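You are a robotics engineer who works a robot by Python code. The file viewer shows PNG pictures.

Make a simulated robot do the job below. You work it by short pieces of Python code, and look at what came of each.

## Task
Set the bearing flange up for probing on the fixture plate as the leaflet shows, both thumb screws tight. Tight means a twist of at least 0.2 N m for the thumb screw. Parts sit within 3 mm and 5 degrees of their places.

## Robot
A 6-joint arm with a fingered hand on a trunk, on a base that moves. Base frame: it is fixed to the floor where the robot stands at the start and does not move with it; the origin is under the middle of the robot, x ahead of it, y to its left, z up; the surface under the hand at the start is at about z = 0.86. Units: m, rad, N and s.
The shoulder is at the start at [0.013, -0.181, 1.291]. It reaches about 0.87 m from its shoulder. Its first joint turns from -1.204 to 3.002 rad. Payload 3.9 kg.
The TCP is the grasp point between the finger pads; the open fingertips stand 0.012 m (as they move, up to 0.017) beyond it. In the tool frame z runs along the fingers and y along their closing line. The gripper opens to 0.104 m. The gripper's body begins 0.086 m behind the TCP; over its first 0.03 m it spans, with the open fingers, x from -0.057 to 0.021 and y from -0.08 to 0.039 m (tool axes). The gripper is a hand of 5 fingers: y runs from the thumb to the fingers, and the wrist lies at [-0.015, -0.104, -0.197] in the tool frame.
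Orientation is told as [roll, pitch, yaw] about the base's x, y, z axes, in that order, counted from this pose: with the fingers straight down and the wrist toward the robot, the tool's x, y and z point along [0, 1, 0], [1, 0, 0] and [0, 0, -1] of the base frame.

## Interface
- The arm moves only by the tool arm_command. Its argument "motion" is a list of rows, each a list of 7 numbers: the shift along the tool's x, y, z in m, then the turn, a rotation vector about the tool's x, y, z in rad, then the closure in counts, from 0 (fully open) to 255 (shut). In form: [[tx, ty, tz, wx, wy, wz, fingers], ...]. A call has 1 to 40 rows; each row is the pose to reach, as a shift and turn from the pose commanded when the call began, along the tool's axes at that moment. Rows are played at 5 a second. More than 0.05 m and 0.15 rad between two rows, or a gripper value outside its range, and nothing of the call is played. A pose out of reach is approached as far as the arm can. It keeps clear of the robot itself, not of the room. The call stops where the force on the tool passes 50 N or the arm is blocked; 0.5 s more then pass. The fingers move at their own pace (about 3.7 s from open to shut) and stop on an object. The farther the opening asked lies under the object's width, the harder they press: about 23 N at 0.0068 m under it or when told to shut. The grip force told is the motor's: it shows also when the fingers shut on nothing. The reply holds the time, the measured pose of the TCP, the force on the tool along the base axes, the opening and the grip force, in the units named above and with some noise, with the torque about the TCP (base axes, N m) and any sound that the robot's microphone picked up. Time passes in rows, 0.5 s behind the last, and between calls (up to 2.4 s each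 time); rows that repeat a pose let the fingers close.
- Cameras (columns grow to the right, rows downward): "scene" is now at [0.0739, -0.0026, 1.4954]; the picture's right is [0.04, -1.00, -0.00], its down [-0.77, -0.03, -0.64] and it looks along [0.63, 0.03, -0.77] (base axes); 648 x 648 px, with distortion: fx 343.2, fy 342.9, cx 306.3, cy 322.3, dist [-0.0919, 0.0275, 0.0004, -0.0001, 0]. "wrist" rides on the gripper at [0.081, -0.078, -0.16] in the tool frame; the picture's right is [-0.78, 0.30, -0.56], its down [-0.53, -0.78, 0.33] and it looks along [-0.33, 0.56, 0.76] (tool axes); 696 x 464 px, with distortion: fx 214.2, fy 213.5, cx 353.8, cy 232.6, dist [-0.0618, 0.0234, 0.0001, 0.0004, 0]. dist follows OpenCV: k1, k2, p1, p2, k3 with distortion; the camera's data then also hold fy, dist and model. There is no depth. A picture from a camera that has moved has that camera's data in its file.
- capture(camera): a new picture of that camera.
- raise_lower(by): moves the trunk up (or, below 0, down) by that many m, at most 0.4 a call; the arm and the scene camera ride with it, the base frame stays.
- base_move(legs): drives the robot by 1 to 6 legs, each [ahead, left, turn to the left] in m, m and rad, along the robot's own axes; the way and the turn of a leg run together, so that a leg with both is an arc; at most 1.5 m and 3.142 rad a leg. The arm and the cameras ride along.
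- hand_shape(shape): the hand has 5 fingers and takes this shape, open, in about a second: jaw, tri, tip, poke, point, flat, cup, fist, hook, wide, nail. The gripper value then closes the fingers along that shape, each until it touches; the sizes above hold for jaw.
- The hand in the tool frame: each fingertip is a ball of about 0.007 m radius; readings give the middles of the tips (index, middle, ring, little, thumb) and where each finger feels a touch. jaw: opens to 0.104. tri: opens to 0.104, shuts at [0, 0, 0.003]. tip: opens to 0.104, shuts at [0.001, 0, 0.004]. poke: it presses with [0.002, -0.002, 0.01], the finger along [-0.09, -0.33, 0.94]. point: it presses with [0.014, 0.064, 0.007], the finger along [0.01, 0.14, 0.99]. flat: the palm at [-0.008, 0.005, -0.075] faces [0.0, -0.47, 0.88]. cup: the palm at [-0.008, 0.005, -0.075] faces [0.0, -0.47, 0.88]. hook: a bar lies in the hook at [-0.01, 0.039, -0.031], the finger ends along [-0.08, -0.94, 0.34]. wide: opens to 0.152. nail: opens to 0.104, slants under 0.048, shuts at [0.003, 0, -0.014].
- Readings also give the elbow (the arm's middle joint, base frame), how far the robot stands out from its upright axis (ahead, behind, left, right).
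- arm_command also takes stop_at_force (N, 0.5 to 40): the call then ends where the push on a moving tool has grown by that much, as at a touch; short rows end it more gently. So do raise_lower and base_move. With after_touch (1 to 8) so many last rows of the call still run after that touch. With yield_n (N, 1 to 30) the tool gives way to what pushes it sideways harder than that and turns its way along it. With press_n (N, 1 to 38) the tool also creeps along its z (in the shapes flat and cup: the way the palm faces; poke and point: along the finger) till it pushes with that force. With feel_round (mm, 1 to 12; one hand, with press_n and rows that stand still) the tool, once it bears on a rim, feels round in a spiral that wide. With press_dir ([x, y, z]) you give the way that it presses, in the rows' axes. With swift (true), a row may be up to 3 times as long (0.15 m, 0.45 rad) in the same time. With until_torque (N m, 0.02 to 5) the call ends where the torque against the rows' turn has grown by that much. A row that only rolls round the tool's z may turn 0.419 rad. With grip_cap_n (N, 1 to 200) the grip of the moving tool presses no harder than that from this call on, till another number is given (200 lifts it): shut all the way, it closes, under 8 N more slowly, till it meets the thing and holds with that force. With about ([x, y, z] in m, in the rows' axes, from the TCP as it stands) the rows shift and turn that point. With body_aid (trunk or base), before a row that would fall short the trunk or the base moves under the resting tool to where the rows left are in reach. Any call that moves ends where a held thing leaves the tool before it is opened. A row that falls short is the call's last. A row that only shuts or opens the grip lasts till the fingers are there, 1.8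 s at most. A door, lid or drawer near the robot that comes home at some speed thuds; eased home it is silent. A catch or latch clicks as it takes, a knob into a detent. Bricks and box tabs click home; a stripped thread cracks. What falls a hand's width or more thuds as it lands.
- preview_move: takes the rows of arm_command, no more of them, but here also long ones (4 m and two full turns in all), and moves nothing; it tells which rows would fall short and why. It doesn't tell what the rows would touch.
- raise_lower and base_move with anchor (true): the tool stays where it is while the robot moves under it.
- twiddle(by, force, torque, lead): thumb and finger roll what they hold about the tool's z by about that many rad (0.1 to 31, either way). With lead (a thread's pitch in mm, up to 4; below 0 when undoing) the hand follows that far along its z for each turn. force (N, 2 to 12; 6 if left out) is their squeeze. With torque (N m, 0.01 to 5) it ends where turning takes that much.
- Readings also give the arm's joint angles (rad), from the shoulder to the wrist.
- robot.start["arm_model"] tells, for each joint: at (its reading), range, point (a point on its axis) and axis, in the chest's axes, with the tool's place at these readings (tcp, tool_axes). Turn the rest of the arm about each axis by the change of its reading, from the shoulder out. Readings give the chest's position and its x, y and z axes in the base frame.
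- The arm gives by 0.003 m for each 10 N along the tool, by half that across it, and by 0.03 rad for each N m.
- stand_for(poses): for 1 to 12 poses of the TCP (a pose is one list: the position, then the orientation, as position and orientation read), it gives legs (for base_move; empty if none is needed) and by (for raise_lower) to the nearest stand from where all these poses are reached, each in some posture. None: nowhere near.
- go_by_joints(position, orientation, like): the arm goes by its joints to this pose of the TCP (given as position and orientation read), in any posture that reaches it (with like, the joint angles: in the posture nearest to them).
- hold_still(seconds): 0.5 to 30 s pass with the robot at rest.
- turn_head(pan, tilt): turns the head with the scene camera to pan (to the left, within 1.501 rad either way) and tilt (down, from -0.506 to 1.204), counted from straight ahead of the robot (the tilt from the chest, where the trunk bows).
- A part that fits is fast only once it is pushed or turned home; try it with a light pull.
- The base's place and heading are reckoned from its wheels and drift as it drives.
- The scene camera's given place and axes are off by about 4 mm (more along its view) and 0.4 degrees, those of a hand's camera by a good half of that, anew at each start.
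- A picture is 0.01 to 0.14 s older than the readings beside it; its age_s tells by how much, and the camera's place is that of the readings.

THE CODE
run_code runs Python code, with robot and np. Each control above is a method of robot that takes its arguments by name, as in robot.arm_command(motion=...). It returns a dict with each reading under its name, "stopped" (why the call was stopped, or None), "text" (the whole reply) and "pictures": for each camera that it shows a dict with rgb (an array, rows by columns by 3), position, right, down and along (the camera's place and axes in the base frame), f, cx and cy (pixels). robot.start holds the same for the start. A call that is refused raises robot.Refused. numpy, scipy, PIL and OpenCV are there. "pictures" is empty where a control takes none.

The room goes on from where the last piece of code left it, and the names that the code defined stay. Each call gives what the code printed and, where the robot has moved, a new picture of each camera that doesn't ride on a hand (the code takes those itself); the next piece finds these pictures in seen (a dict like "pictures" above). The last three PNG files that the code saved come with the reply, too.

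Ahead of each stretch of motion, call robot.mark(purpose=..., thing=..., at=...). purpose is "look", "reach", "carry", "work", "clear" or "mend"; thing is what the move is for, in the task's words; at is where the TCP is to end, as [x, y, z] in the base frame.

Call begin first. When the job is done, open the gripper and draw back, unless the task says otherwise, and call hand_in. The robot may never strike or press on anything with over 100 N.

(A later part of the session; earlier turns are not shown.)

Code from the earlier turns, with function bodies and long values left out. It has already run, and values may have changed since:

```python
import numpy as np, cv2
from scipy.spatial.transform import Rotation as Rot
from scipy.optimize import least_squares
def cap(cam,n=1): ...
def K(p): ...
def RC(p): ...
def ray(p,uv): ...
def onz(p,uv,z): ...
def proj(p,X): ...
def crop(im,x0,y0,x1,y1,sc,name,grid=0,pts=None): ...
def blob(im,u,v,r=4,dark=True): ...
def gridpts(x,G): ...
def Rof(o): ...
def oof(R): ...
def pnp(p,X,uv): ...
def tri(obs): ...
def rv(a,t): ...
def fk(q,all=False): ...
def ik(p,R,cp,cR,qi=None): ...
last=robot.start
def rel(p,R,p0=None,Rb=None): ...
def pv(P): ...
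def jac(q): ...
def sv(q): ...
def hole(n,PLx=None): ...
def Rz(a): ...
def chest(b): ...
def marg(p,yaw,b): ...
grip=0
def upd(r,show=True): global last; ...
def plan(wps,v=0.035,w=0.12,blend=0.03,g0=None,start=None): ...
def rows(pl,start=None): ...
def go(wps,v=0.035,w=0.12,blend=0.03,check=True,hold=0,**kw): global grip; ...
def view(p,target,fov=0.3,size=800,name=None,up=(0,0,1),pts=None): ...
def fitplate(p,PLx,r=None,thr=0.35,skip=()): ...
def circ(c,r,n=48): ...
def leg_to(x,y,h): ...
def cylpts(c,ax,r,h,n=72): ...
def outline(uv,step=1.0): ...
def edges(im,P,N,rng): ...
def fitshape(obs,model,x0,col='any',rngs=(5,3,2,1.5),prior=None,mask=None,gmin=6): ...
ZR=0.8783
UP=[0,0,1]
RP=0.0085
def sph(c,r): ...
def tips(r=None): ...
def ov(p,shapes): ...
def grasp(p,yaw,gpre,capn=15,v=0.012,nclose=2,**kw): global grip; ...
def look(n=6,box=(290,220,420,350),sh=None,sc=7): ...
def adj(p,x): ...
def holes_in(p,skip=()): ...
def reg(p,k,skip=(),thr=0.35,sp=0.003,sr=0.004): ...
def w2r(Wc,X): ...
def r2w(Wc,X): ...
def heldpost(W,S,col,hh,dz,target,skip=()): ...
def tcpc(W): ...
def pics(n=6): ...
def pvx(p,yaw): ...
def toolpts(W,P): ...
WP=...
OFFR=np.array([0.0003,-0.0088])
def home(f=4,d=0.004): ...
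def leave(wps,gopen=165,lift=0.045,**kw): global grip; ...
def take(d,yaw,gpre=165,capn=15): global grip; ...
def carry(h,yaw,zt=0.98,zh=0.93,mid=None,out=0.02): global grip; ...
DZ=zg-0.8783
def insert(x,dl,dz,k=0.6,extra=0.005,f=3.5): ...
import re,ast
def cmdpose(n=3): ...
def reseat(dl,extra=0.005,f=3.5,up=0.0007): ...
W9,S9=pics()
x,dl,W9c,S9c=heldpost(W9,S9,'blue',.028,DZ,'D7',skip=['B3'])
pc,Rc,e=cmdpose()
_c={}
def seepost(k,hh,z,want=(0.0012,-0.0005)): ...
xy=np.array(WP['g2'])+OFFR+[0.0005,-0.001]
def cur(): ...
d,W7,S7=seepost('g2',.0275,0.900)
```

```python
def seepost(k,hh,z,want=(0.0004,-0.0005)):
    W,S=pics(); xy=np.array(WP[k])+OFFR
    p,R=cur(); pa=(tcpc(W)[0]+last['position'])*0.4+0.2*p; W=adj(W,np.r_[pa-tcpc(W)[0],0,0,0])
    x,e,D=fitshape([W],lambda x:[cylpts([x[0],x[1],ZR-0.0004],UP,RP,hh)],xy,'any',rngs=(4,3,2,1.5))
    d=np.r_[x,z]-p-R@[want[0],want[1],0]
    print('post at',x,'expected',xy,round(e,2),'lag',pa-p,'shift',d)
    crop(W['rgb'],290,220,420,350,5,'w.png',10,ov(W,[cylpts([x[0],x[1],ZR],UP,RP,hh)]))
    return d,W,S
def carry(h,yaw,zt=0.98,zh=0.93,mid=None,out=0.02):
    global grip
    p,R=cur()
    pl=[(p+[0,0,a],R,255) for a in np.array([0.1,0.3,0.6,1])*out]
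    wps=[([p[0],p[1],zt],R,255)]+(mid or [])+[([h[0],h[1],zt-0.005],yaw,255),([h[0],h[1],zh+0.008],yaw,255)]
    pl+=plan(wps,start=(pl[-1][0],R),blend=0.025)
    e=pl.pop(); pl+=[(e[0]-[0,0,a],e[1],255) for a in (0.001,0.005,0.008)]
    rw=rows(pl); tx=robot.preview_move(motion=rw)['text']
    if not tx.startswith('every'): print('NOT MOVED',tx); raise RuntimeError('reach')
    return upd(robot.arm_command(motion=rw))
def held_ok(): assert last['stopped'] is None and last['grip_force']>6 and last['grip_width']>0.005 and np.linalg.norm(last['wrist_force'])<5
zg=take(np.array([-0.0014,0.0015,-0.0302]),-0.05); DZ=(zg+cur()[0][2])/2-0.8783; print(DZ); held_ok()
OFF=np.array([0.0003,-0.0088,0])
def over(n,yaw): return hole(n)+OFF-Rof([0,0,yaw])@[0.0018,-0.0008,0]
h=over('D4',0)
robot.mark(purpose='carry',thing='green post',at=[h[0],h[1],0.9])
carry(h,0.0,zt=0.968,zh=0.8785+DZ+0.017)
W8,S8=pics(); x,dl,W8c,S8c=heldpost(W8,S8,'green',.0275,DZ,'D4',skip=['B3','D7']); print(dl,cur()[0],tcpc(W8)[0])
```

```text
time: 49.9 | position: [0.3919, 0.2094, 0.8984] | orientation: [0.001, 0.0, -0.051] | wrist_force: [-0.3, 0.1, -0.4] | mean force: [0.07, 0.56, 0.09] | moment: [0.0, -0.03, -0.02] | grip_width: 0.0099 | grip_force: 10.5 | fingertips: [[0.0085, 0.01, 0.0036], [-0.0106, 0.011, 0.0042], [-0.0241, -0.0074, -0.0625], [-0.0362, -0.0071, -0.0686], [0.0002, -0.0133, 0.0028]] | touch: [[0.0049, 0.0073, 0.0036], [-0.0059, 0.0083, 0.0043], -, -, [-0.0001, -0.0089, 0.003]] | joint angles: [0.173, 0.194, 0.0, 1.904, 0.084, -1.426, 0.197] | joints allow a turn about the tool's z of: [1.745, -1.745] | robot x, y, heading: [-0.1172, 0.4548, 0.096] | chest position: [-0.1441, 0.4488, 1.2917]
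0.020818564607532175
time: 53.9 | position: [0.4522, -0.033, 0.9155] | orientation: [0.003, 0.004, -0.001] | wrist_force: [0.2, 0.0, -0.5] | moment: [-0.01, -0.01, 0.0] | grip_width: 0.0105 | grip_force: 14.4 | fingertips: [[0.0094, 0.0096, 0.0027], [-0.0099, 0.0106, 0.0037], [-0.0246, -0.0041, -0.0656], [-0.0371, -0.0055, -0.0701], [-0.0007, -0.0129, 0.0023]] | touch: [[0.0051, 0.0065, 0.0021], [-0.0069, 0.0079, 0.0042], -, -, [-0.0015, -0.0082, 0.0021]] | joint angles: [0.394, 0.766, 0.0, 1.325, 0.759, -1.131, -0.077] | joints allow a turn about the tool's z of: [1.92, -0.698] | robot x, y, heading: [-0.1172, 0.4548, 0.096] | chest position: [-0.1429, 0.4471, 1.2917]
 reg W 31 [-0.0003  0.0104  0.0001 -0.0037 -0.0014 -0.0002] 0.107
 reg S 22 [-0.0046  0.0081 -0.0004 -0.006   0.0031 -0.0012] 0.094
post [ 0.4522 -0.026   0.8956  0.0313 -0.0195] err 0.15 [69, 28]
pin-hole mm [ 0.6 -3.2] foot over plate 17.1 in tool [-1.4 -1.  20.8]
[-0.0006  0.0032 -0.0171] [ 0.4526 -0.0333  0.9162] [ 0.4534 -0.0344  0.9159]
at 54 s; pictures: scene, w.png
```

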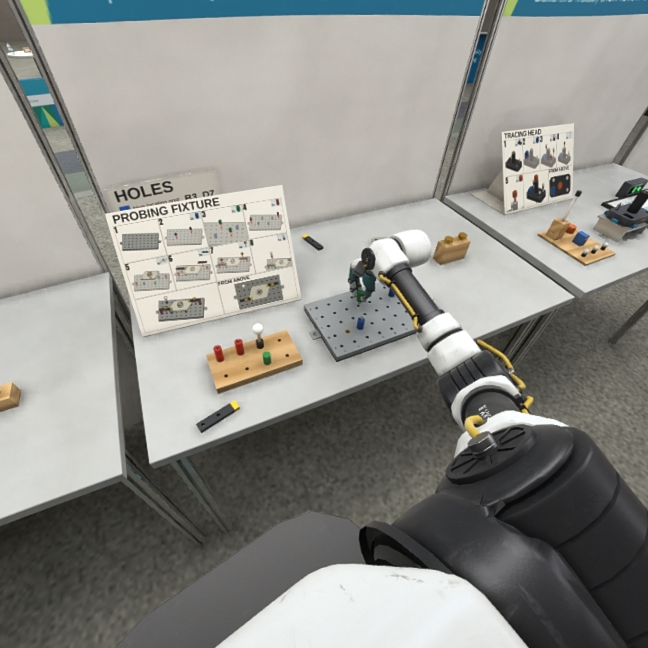

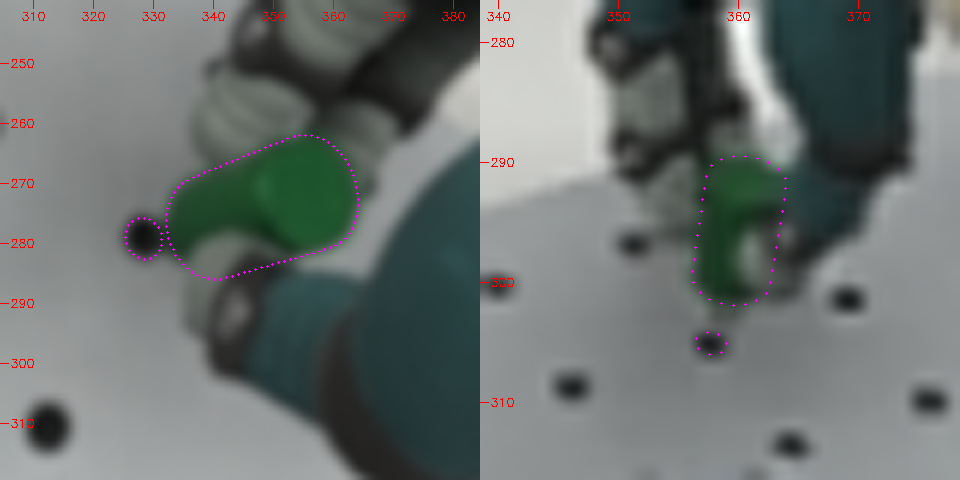

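```python
def insert(x,dl,dz,k=0.4,extra=0.005,f=3.5,pin=0.012):
    p,R=cur(); a=np.array([x[3],x[4],1.]); Q=Rot.from_rotvec(k*np.cross(a/np.linalg.norm(a),UP)).as_matrix()
    c=R@[0.0,-0.001,dz+0.008]; s=c-Q@c; l=s+[dl[0],dl[1],0]; z1=min(dl[2]+pin+0.002,0)
    pl=[(p+l*0.7+[0,0,z1*0.4],Q@R,255),(p+l+[0,0,z1*0.8],Q@R,255),(p+l+[0,0,z1],Q@R,255)]
    pl+=plan([(p+s+dl+[0,0,-extra],Q@R,255)],v=0.004,start=pl[-1][:2])
    return upd(robot.arm_command(motion=rows(pl),stop_at_force=f))
insert(x,dl,DZ)
W9,S9=pics(); x,dl,W9c,S9c=heldpost(W9,S9,'green',.0275,DZ,'D4',skip=['B3','D7']); print(dl,cur()[0])
```

```text
time: 56.4 | position: [0.4504, -0.0303, 0.8984] | orientation: [-0.006, -0.01, 0.0] | wrist_force: [0.8, 0.6, 0.1] | moment: [-0.01, 0.02, -0.06] | grip_width: 0.0114 | grip_force: 13.0 | fingertips: [[0.0094, 0.0096, 0.0027], [-0.0099, 0.0106, 0.0037], [-0.0246, -0.0041, -0.0656], [-0.0371, -0.0055, -0.0701], [-0.0006, -0.0135, 0.0018]] | touch: [[0.0051, 0.0071, 0.0031], [-0.0057, 0.0082, 0.0044], -, -, [-0.0009, -0.0086, 0.0018]] | joint angles: [0.363, 0.747, 0.0, 1.321, 0.742, -1.08, -0.079] | joints allow a turn about the tool's z of: [1.92, -0.698] | robot x, y, heading: [-0.1172, 0.4548, 0.098] | chest position: [-0.143, 0.4473, 1.2917] | stopped in row 10: the force on the tool changed by as much as was asked; the commanded pose now lies on the row's line, as far along as the tool got
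 reg W 30 [-0.0005  0.01    0.0007 -0.0027 -0.0004  0.0016] 0.124
 reg S 20 [-0.0046  0.0068 -0.0001 -0.0043  0.0029 -0.0009] 0.115
post [ 0.4507 -0.0226  0.8787  0.0444 -0.0165] err 0.17 [69, 25]
pin-hole mm [-1.1  0.2] foot over plate 0.2 in tool [-1.4 -1.4 20.8]
[ 0.0011 -0.0002 -0.0002] [ 0.4514 -0.0296  0.8983]
at 56 s; pictures: scene, w.png
```

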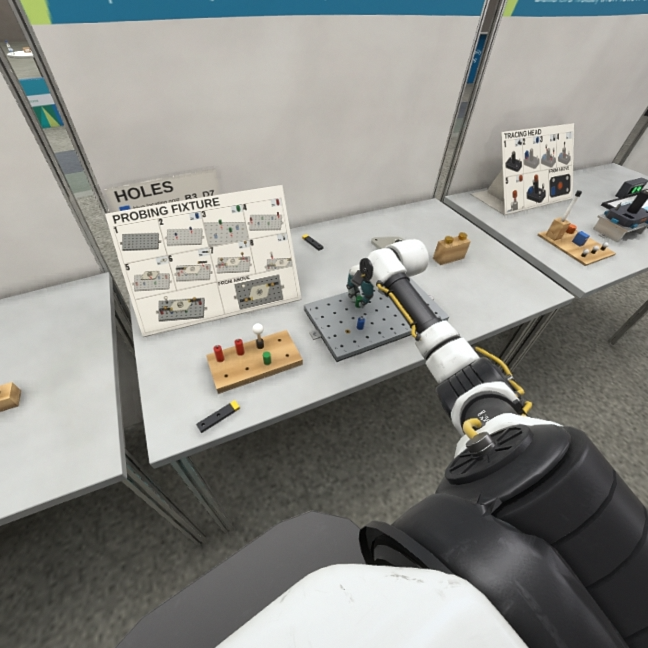

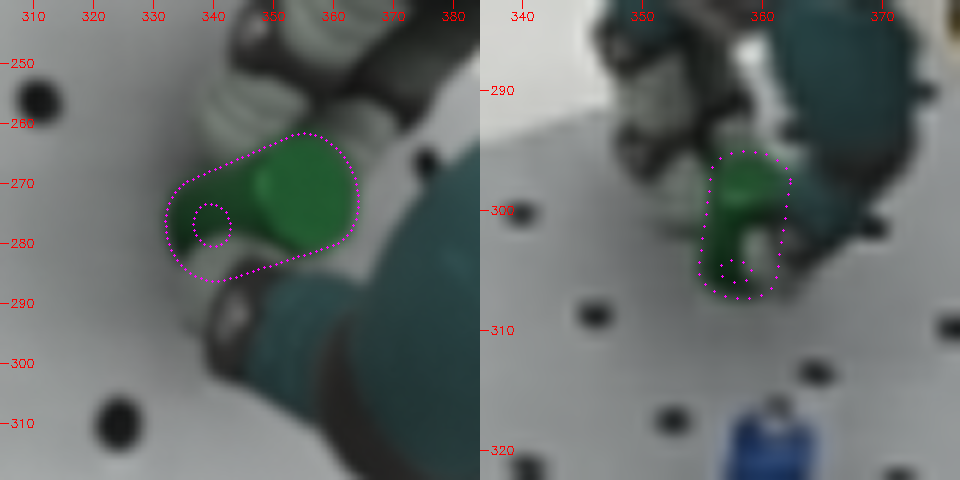

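```python
OFFR=np.array([0.0,-0.0086])
xy=np.array(WP['g1'])+OFFR
robot.mark(purpose='reach',thing='second green post',at=[xy[0],xy[1],0.9])
leave([([0.395,0.17,0.962],-0.95,165),([xy[0],xy[1],0.962],-1.1,165),([xy[0],xy[1],0.93],-1.1,165)],lift=0.055,blend=0.025)
d,W7,S7=seepost('g1',.0275,0.900)
crop(W7['rgb'],220,150,440,350,4,'w2.png',10)
```

```text
NOT MOVED would fall short: row 15, 16 (row 15: the arm would meet the robot's body; short by 0.021 m and 0.017 rad; another posture of the arm reaches the last pose; with body_aid the robot looks for a place from which the rows are in reach)
fingertips at the last pose, as now bent (base frame): [[0.409, 0.251, 0.927], [0.393, 0.242, 0.926], [0.372, 0.248, 0.995], [0.36, 0.244, 1.0], [0.389, 0.268, 0.928]]
Traceback (most recent call last):
  File "code30", line 5, in <module>
    leave([([0.395,0.17,0.962],-0.95,165),([xy[0],xy[1],0.962],-1.1,165),([xy[0],xy[1],0.93],-1.1,165)],lift=0.055,blend=0.025)
    ~~~~~^^^^^^^^^^^^^^^^^^^^^^^^^^^^^^^^^^^^^^^^^^^^^^^^^^^^^^^^^^^^^^^^^^^^^^^^^^^^^^^^^^^^^^^^^^^^^^^^^^^^^^^^^^^^^^^^^^^^^^
  File "code22", line 13, in leave
    if not tx.startswith('every'): print('NOT MOVED',tx); raise RuntimeError('reach')
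                                                          ^^^^^^^^^^^^^^^^^^^^^^^^^^^
RuntimeError: reach
at 56 s; pictures: scene
```

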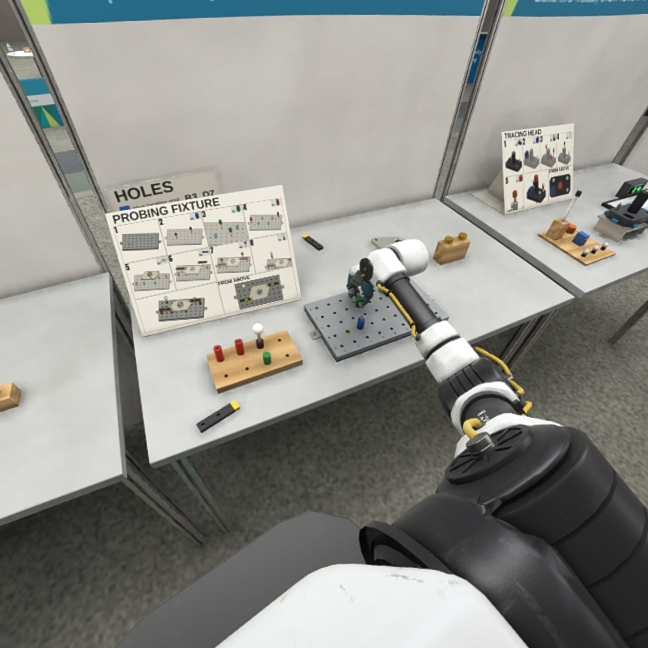

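```python
def pvw(wps):
    p,R=cur(); rw=[rel(a,Rof([0,0,b]) if np.isscalar(b) else b,p,R)+[grip] for a,b in wps]
    tx=robot.preview_move(motion=rw)['text'].split('\n')[0]
    return 'ok' if tx.startswith('every') else tx[18:110]
def lean(yaw,a=0,b=0): return Rof([0,0,yaw])@Rot.from_rotvec([a,b,0]).as_matrix()
p,R=cur()
for yaw in [-0.9,-1.1,-1.3,-1.5,-1.65]:
    for a in [0,0.08,-0.08]:
        Q=lean(yaw,a)
        print(yaw,a,pvx([*xy,.9],yaw)[0] if a==0 else '',pvw([(p+[0,0,.055],R),([.395,.17,.96],Q),([*xy,.955],Q),([*xy,.9],Q)]))
```

```text
-0.9 0 [ 0.31 -0.19  1.62 -0.72 -1.54  0.9 ] row 3, 4 (row 3: the arm would meet the robot's body; short by 0.01 m and 0.0 rad; another p
-0.9 0.08  ok
-0.9 -0.08  row 3, 4 (row 3: the arm would meet the robot's body; short by 0.027 m and 0.0 rad; another 
-1.1 0 [ 0.36 -0.2   1.54 -0.8  -1.62  1.1 ] row 3, 4 (row 3: the arm would meet the robot's body; short by 0.01 m and 0.0 rad; another p
-1.1 0.08  ok
-1.1 -0.08  row 3, 4 (row 3: the arm would meet the robot's body; short by 0.026 m and 0.0 rad; another 
-1.3 0 [ 0.42 -0.21  1.44 -0.84 -1.71  1.29] row 3, 4 (row 3: the arm would meet the robot's body; short by 0.005 m and 0.0 rad; another 
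-1.3 0.08  ok
-1.3 -0.08  row 3, 4 (row 3: the arm would meet the robot's body; short by 0.02 m and 0.0 rad; another p
-1.5 0 [ 0.48 -0.2   1.35 -0.85 -1.81  1.48] ok
-1.5 0.08  ok
-1.5 -0.08  row 3, 4 (row 3: the arm would meet the robot's body; short by 0.006 m and 0.0 rad; another 
-1.65 0 [ 0.52 -0.19  1.27 -0.84 -1.89  1.63] ok
-1.65 0.08  row 2, 3 (row 2: joint 5 at its end (1 is at the shoulder); short by 0.009 m and 0.07 rad; a
-1.65 -0.08  ok
at 56 s; pictures: scene
```

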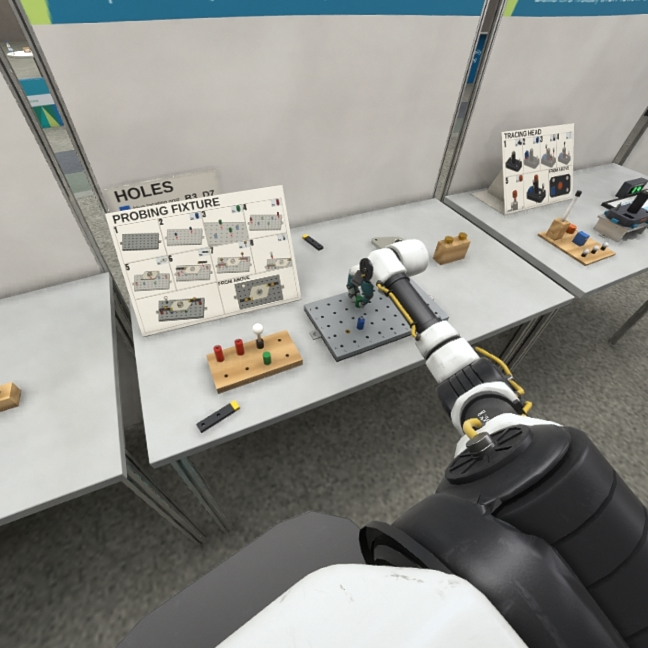

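```python
Q=lean(-1.38,0.045)
t=pvw([(p+[0,0,.055],R),([.395,.17,.96],Q),([xy[0],xy[1]+.004,.955],Q),([xy[0],xy[1]+.004,.9],Q)]); print(t); assert t=='ok'
leave([([0.395,0.17,0.958],-1.1,165),([xy[0],xy[1],0.95],Q,165),([xy[0],xy[1],0.928],Q,165)],lift=0.055,blend=0.025)
d,W7,S7=seepost('g1',.0275,0.900)
crop(W7['rgb'],220,150,440,350,4,'w2.png',10)
```

```text
ok
time: 61.1 | position: [0.3938, 0.2548, 0.9286] | orientation: [-0.001, 0.043, -1.38] | wrist_force: [-0.5, 0.7, -0.3] | moment: [0.02, -0.03, -0.01] | grip_width: 0.0377 | grip_force: 0.1 | fingertips: [[0.0093, 0.026, 0.0037], [-0.0094, 0.0252, 0.0037], [-0.0253, -0.007, -0.0554], [-0.036, -0.0084, -0.0619], [0.0005, -0.0266, 0.0033]] | joint angles: [0.476, -0.202, 0.0, 1.48, -0.822, -1.838, 1.295] | joints allow a turn about the tool's z of: [0.349, -0.175] | robot x, y, heading: [-0.1172, 0.4548, 0.096] | chest position: [-0.1419, 0.45, 1.2905]
post at [0.396  0.2572] expected [0.3961 0.2557] 0.09 lag [-0.0011 -0.0006  0.0004] shift [-0.0003  0.001  -0.0283]
at 61 s; pictures: scene, w.png, w2.png
```

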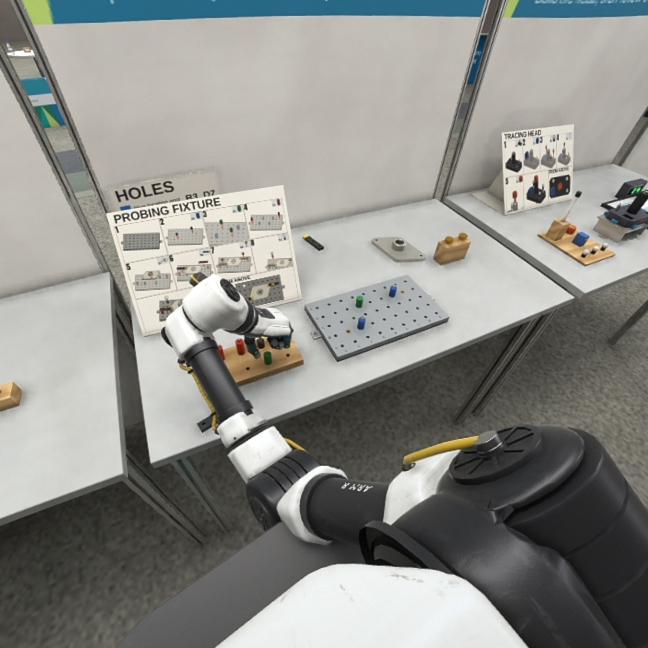

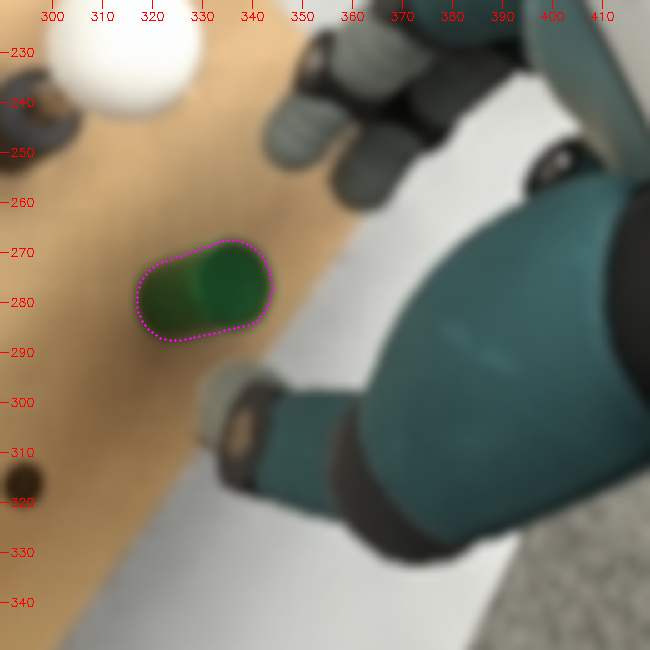

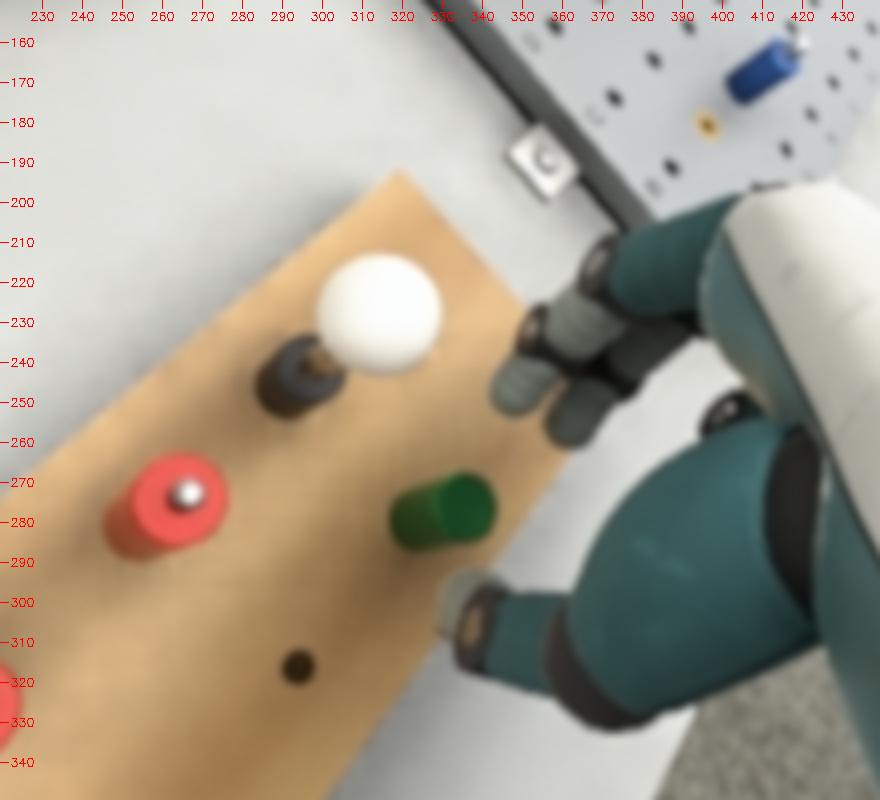

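```python
def inhand():
    F=np.array(last['fingertips']); a,b=F[0],F[1]
    return np.array([(a[0]+b[0])/2+0.55*(a[1]-b[1]),-0.001,0])
def over(n,R,dz=0.02):
    R=Rof([0,0,R]) if np.isscalar(R) else R
    return hole(n)+OFF-R@inhand()
zg=take(d,Q); DZ=(zg+cur()[0][2])/2-0.8783; print(DZ,inhand()); held_ok()
Q2=lean(-0.8,0.045); h=over('B6',Q2)
robot.mark(purpose='carry',thing='second green post',at=[h[0],h[1],0.9])
carry(h,Q2,zt=0.962,zh=0.8785+DZ+0.017,mid=[([0.39,0.05,0.967],lean(-0.95,0.045),255)])
W8,S8=pics(); x,dl,W8c,S8c=heldpost(W8,S8,'green',.0275,DZ,'B6',skip=['B3','D7','D4']); print(dl,cur()[0],tcpc(W8)[0])
```

```text
time: 64.5 | position: [0.3962, 0.2565, 0.9005] | orientation: [-0.003, 0.043, -1.378] | wrist_force: [-0.4, -0.6, 0.0] | mean force: [-0.28, -0.18, 0.15] | moment: [-0.02, 0.0, 0.01] | grip_width: 0.0104 | grip_force: 9.8 | fingertips: [[0.0089, 0.0126, 0.0037], [-0.0082, 0.0111, 0.004], [-0.0252, -0.0073, -0.0618], [-0.0361, -0.0075, -0.0671], [0.0005, -0.0146, 0.0036]] | touch: [[0.006, 0.0084, 0.004], [-0.0049, 0.0078, 0.0049], -, -, [-0.0003, -0.0074, 0.0028]] | joint angles: [0.449, -0.197, 0.0, 1.428, -0.805, -1.778, 1.349] | joints allow a turn about the tool's z of: [0.349, 0.0] | robot x, y, heading: [-0.1172, 0.4548, 0.096] | chest position: [-0.1419, 0.4502, 1.2905]
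0.021740472216828843 [ 0.0012 -0.001   0.    ]
time: 69.2 | position: [0.3751, -0.0963, 0.9162] | orientation: [0.0, 0.047, -0.802] | wrist_force: [0.4, -0.3, -0.1] | moment: [-0.02, 0.05, -0.01] | grip_width: 0.0086 | grip_force: 10.3 | fingertips: [[0.0089, 0.0126, 0.0037], [-0.0078, 0.0118, 0.0039], [-0.0249, -0.0042, -0.0654], [-0.0374, -0.0066, -0.0708], [-0.0002, -0.0132, 0.0034]] | touch: [[0.0057, 0.0085, 0.0036], [-0.005, 0.0078, 0.0057], -, -, [0.0002, -0.0077, 0.0033]] | joint angles: [0.12, 0.892, 0.0, 1.525, 0.417, -1.267, 0.92] | joints allow a turn about the tool's z of: [1.571, -1.571] | robot x, y, heading: [-0.1172, 0.4548, 0.096] | chest position: [-0.1427, 0.4465, 1.2905]
 reg W 27 [ 0.0008  0.0087 -0.0004 -0.0026  0.0032  0.0009] 0.154
 reg S 20 [-0.0046  0.0076  0.0008 -0.0045  0.0035 -0.0014] 0.084
post [ 0.3754 -0.0869  0.8956  0.0051 -0.0602] err 0.19 [71, 0]
pin-hole mm [-0.3 -0. ] foot over plate 17.1 in tool [ 1.3 -0.7 21.7]
[ 0.0003  0.     -0.0171] [ 0.3757 -0.0968  0.9175] [ 0.3752 -0.0972  0.9174]
at 69 s; pictures: scene, w.png
```

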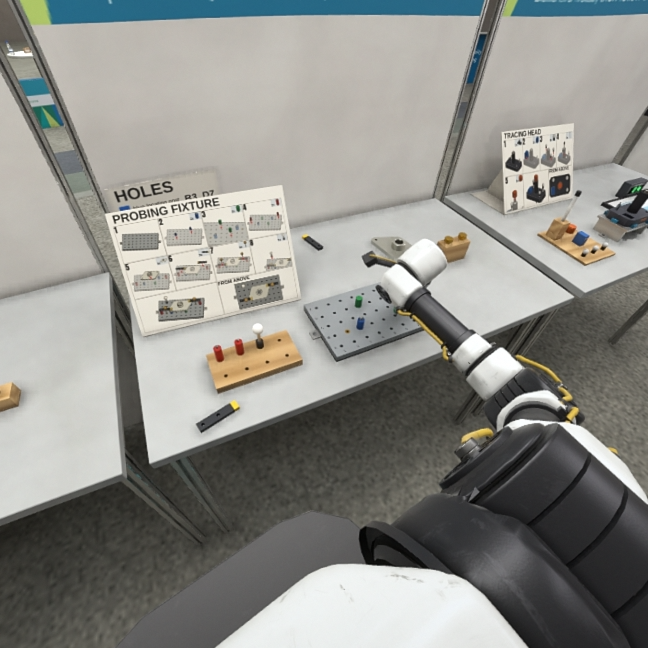

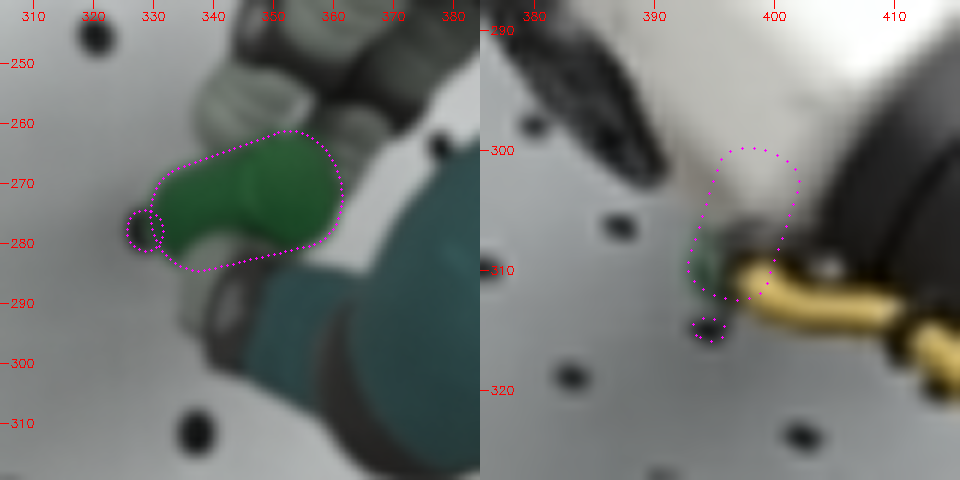

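```python
insert(x,dl,DZ)
W9,S9=pics(); x,dl,W9c,S9c=heldpost(W9,S9,'green',.0275,DZ,'B6',skip=['B3','D7','D4']); print(dl,cur()[0])
import shutil; shutil.copy('w.png','w0.png')
assert abs(dl[2])<0.0015 and np.hypot(*dl[:2])<0.002
xy=np.array(WP['r1'])+OFFR+[0.0004,-0.0005]
robot.mark(purpose='reach',thing='red post',at=[xy[0],xy[1],0.906])
leave([([0.40,0.1,0.975],0.0,165),([0.44,0.25,0.985],0.55,165),([xy[0],xy[1],0.985],0.65,165),([xy[0],xy[1],0.945],0.65,165)],lift=0.055,blend=0.025)
d,W7,S7=seepost('r1',.04,0.906)
```

```text
time: 71.7 | position: [0.3764, -0.0951, 0.9005] | orientation: [-0.013, 0.028, -0.803] | wrist_force: [-0.5, 2.4, 1.5] | moment: [0.05, 0.05, 0.02] | grip_width: 0.0099 | grip_force: 13.4 | fingertips: [[0.0077, 0.0114, 0.004], [-0.0097, 0.0096, 0.0041], [-0.0249, -0.0042, -0.0654], [-0.0374, -0.0066, -0.0708], [-0.0002, -0.0132, 0.0034]] | touch: [[0.0052, 0.0077, 0.0036], [-0.0055, 0.0067, 0.0043], -, -, [0.0, -0.0083, 0.0034]] | joint angles: [0.126, 0.845, 0.0, 1.492, 0.353, -1.239, 0.904] | joints allow a turn about the tool's z of: [1.571, -1.571] | robot x, y, heading: [-0.1172, 0.4549, 0.098] | chest position: [-0.1436, 0.4486, 1.2914] | stopped in row 10: the force on the tool changed by as much as was asked; the commanded pose now lies on the row's line, as far along as the tool got
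 reg W 26 [ 0.0008  0.0092  0.0001 -0.0022  0.001   0.0001] 0.161
 reg S 17 [-0.0048  0.0073 -0.0008 -0.0054  0.0025 -0.0007] 0.071
post [ 0.3759 -0.086   0.8799 -0.0016 -0.0595] err 0.08 [71, 0]
pin-hole mm [0.3 0.9] foot over plate 1.4 in tool [ 1.4 -1.  21.7]
[-0.0003 -0.0009 -0.0014] [ 0.3761 -0.0961  0.9002]
time: 77.1 | position: [0.4549, 0.3466, 0.9442] | orientation: [0.002, -0.001, 0.653] | wrist_force: [-0.2, -0.3, -0.9] | moment: [0.02, 0.02, 0.0] | grip_width: 0.0375 | grip_force: 0.0 | fingertips: [[0.0079, 0.026, 0.0037], [-0.0093, 0.0258, 0.0038], [-0.0251, -0.0076, -0.0543], [-0.0361, -0.0081, -0.0621], [0.0004, -0.0274, 0.0029]] | joint angles: [0.511, -0.026, 0.0, 1.67, 0.295, -1.597, -0.45] | joints allow a turn about the tool's z of: [0.524, -1.222] | robot x, y, heading: [-0.1172, 0.4548, 0.098] | chest position: [-0.1423, 0.4494, 1.2908]
post at [0.4531 0.3472] expected [0.4539 0.3467] 0.26 lag [-0.0001  0.     -0.0002] shift [-0.0006  0.001  -0.0391]
at 77 s; pictures: scene, w0.png, w.png
```

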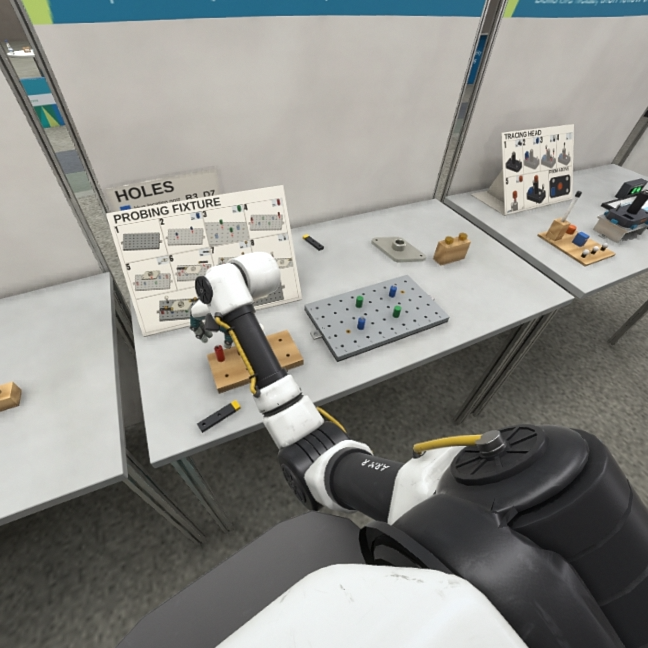

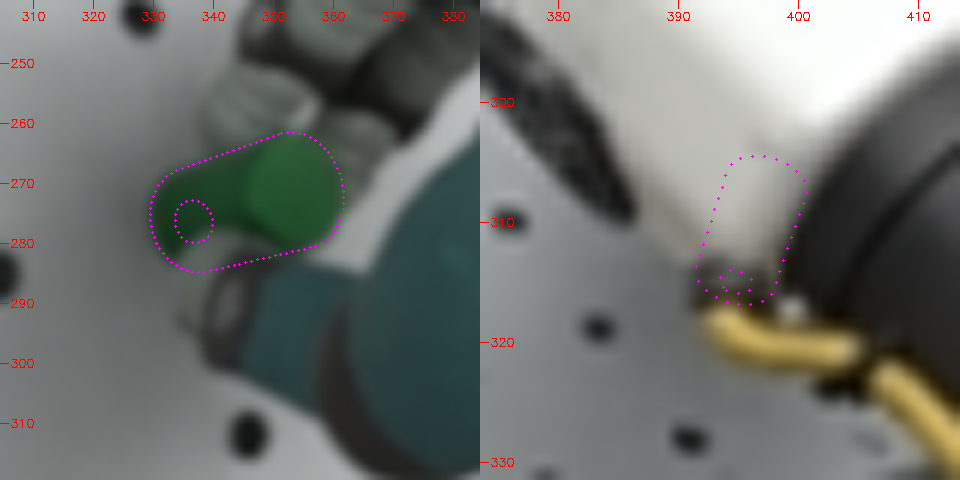

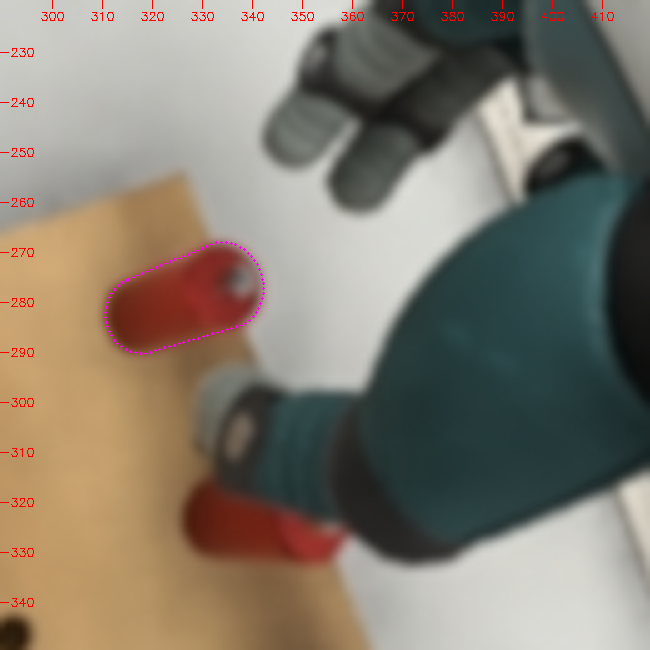

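```python
zg=take(d+[0.0004,-0.0004,-0.002],0.65); DZ=(zg+cur()[0][2])/2-0.8783; print(DZ,inhand()); held_ok()
h=over('B1',0.4)
robot.mark(purpose='carry',thing='red post',at=[h[0],h[1],0.904])
carry(h,0.4,zt=0.975,zh=0.8785+DZ+0.017,mid=[([0.4,0.29,0.98],0.6,255)])
SK=['B3','D7','D4','B6']
W8,S8=pics(); x,dl,W8c,S8c=heldpost(W8,S8,'red',.04,DZ,'B1',skip=SK); print(dl,cur()[0],tcpc(W8)[0])
def checkposts(obs,names):
    sh=[]
    for n,hh in names.items():
        t=hole(n)
        try:
            x,e,D=fitshape(obs,lambda x:[cylpts(t+x,UP,RP,hh)],[0,0,0],'any',rngs=(2,1.5),prior=[.0005,.0005,.005])
            print(n,(x*1000).round(1),round(e,2)); sh.append(cylpts(t,UP,RP,hh))
        except Exception as ex: print(n,ex)
    return sh
sh=checkposts([W8c,S8c],dict(B3=.028,D7=.028,D4=.0275,B6=.0275))
crop(W8['rgb'],250,150,600,464,3,'w2.png',50,ov(W8c,sh))
```

```text
time: 80.4 | position: [0.454, 0.3464, 0.9029] | orientation: [0.0, -0.001, 0.651] | wrist_force: [1.1, -0.3, -0.5] | mean force: [0.59, -0.43, -0.11] | moment: [0.02, -0.02, -0.03] | grip_width: 0.0083 | grip_force: 10.6 | fingertips: [[0.0089, 0.0113, 0.0038], [-0.009, 0.0091, 0.0035], [-0.025, -0.0067, -0.0617], [-0.0354, -0.0076, -0.0678], [0.0005, -0.0139, 0.0032]] | touch: [[0.0076, 0.0089, 0.0043], [-0.0056, 0.0052, 0.0066], -, -, [0.0022, -0.0092, 0.0033]] | joint angles: [0.464, -0.026, 0.0, 1.599, 0.295, -1.482, -0.487] | joints allow a turn about the tool's z of: [0.524, -1.571] | robot x, y, heading: [-0.1172, 0.4548, 0.096] | chest position: [-0.1422, 0.4494, 1.2908]
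0.025071444221222428 [ 0.0012 -0.001   0.    ]
time: 84.7 | position: [0.392, 0.0776, 0.9211] | orientation: [0.005, -0.001, 0.402] | wrist_force: [0.0, 0.2, 0.8] | moment: [-0.05, -0.04, 0.02] | grip_width: 0.0096 | grip_force: 10.7 | fingertips: [[0.0089, 0.0113, 0.0038], [-0.009, 0.0091, 0.0035], [-0.0248, -0.0042, -0.0649], [-0.0367, -0.0049, -0.0717], [-0.0005, -0.0146, 0.0028]] | touch: [[0.0057, 0.0071, 0.004], [-0.0045, 0.0067, 0.0051], -, -, [0.0014, -0.009, 0.0031]] | joint angles: [0.105, 0.853, 0.0, 1.773, 0.974, -1.157, -0.155] | joints allow a turn about the tool's z of: [2.269, -1.222] | robot x, y, heading: [-0.1172, 0.4548, 0.096] | chest position: [-0.144, 0.4471, 1.2907]
 reg W 14 [-0.0014  0.0097  0.0007 -0.0027 -0.004   0.0026] 0.078
 reg S 7 [-0.0036  0.0069 -0.001  -0.0058  0.0044  0.    ] 0.077
post [0.3899 0.0873 0.8964 0.0042 0.0031] err 0.19 [75, 43]
pin-hole mm [-0.8 -0.7] foot over plate 17.9 in tool [ 1.2 -1.9 25.1]
[ 0.0008  0.0007 -0.0179] [0.3922 0.0786 0.9205] [0.3926 0.0774 0.9202]
B3 [ 0.2 -0.2 -0.7] 0.22
D7 [ 0.4 -0.   0.2] 0.31
D4 [0.1 0.  0. ] 0.47
B6 [0.1 0.  0.2] 0.1
at 85 s; pictures: scene, w.png, w2.png
```

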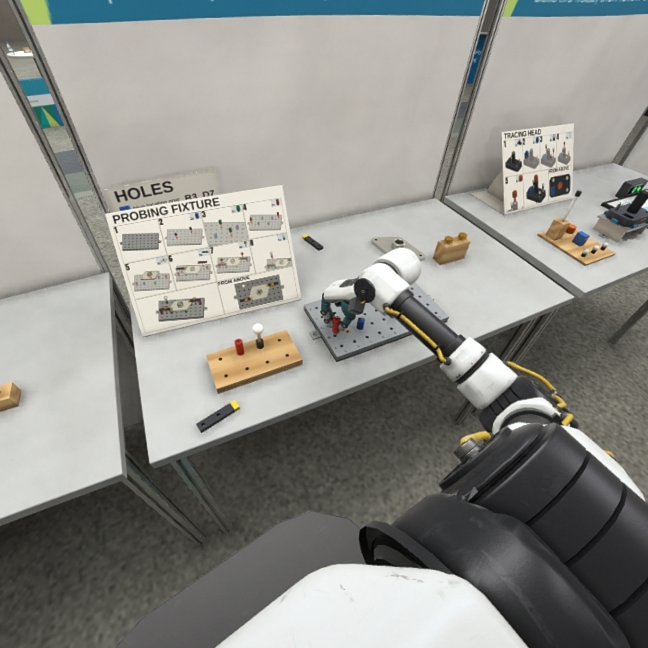

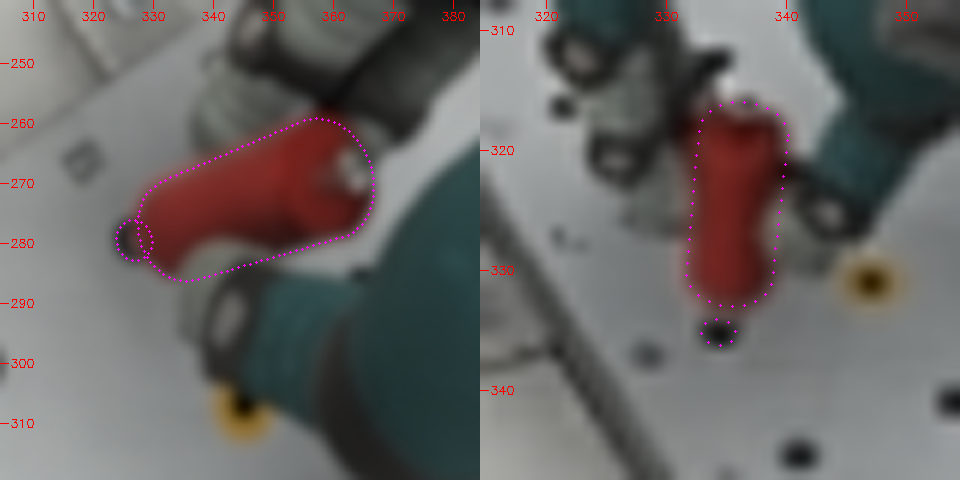

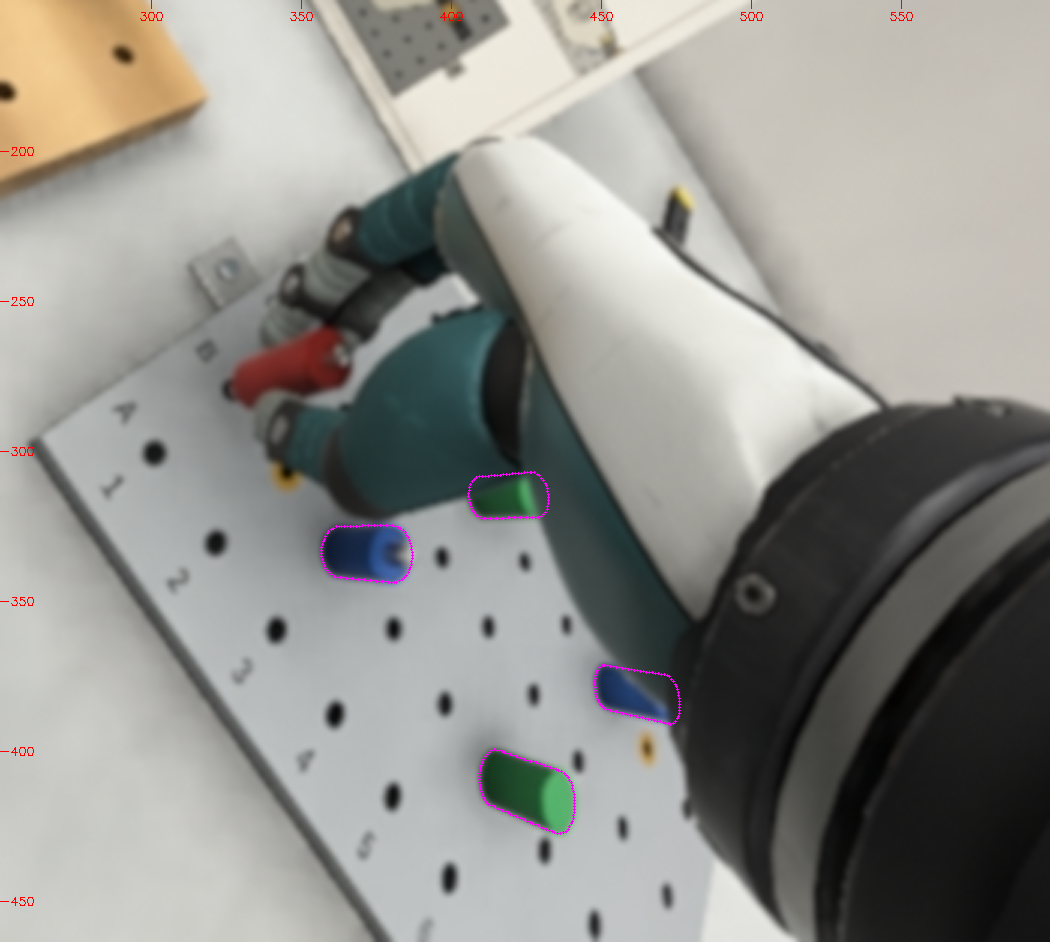

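```python
insert(x,dl+[0,-0.0004,0],DZ)
W9,S9=pics(); x,dl,W9c,S9c=heldpost(W9,S9,'red',.04,DZ,'B1',skip=SK); print(dl,cur()[0])
shutil.copy('w.png','w0.png')
assert abs(dl[2])<0.0015 and np.hypot(*dl[:2])<0.002
SK+=['B1']
xy=np.array(WP['r2'])+OFFR+[0.0002,0.0]
robot.mark(purpose='reach',thing='second red post',at=[xy[0],xy[1],0.908])
leave([([0.42,0.19,0.985],0.45,165),([xy[0],xy[1],0.988],0.5,165),([xy[0],xy[1],0.945],0.5,165)],lift=0.06,blend=0.022)
d,W7,S7=seepost('r2',.04,0.908)
crop(W7['rgb'],260,190,480,400,4,'w2.png',10)
```

```text
time: 87.2 | position: [0.3929, 0.0792, 0.9023] | orientation: [0.005, -0.001, 0.402] | wrist_force: [-0.1, -0.1, -0.2] | moment: [0.01, 0.0, 0.01] | grip_width: 0.0087 | grip_force: 13.6 | fingertips: [[0.0089, 0.0113, 0.0038], [-0.0087, 0.008, 0.0043], [-0.0248, -0.0042, -0.0649], [-0.0367, -0.0049, -0.0717], [0.0009, -0.014, 0.0035]] | touch: [[0.0071, 0.0067, 0.005], [-0.0059, 0.0055, 0.0043], -, -, [0.0006, -0.009, 0.0028]] | joint angles: [0.108, 0.812, 0.0, 1.737, 0.946, -1.145, -0.194] | joints allow a turn about the tool's z of: [2.443, -1.396] | robot x, y, heading: [-0.1172, 0.4548, 0.096] | chest position: [-0.1442, 0.447, 1.2906] | stopped in row 10: the force on the tool changed by as much as was asked; the commanded pose now lies on the row's line, as far along as the tool got
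 reg W 12 [ 0.0003  0.0091  0.0002 -0.0023 -0.0044  0.001 ] 0.08
 reg S 8 [-0.0041  0.0084 -0.0015 -0.0072  0.0035 -0.0009] 0.093
post [0.391  0.0882 0.8786 0.0281 0.0022] err 0.15 [73, 38]
pin-hole mm [0.1 0.2] foot over plate 0.1 in tool [ 1.3 -1.7 25.1]
[-0.0001 -0.0002 -0.0001] [0.393  0.0789 0.902 ]
time: 91.3 | position: [0.4494, 0.2997, 0.9465] | orientation: [0.0, -0.001, 0.497] | wrist_force: [-0.6, -1.3, -0.3] | moment: [-0.01, -0.02, 0.0] | grip_width: 0.0367 | grip_force: 0.1 | fingertips: [[0.0078, 0.0251, 0.0036], [-0.0095, 0.0248, 0.0047], [-0.0255, -0.0066, -0.0561], [-0.0365, -0.0079, -0.0612], [0.0004, -0.0259, 0.0032]] | joint angles: [0.461, 0.07, 0.0, 1.733, 0.304, -1.569, -0.311] | joints allow a turn about the tool's z of: [0.873, -1.222] | robot x, y, heading: [-0.1172, 0.4548, 0.098] | chest position: [-0.1431, 0.449, 1.291]
post at [0.4491 0.2981] expected [0.4497 0.2988] 0.12 lag [0.0003 0.0006 0.0008] shift [-0.0002 -0.0008 -0.0373]
at 91 s; pictures: scene, w0.png, w.png, w2.png
```

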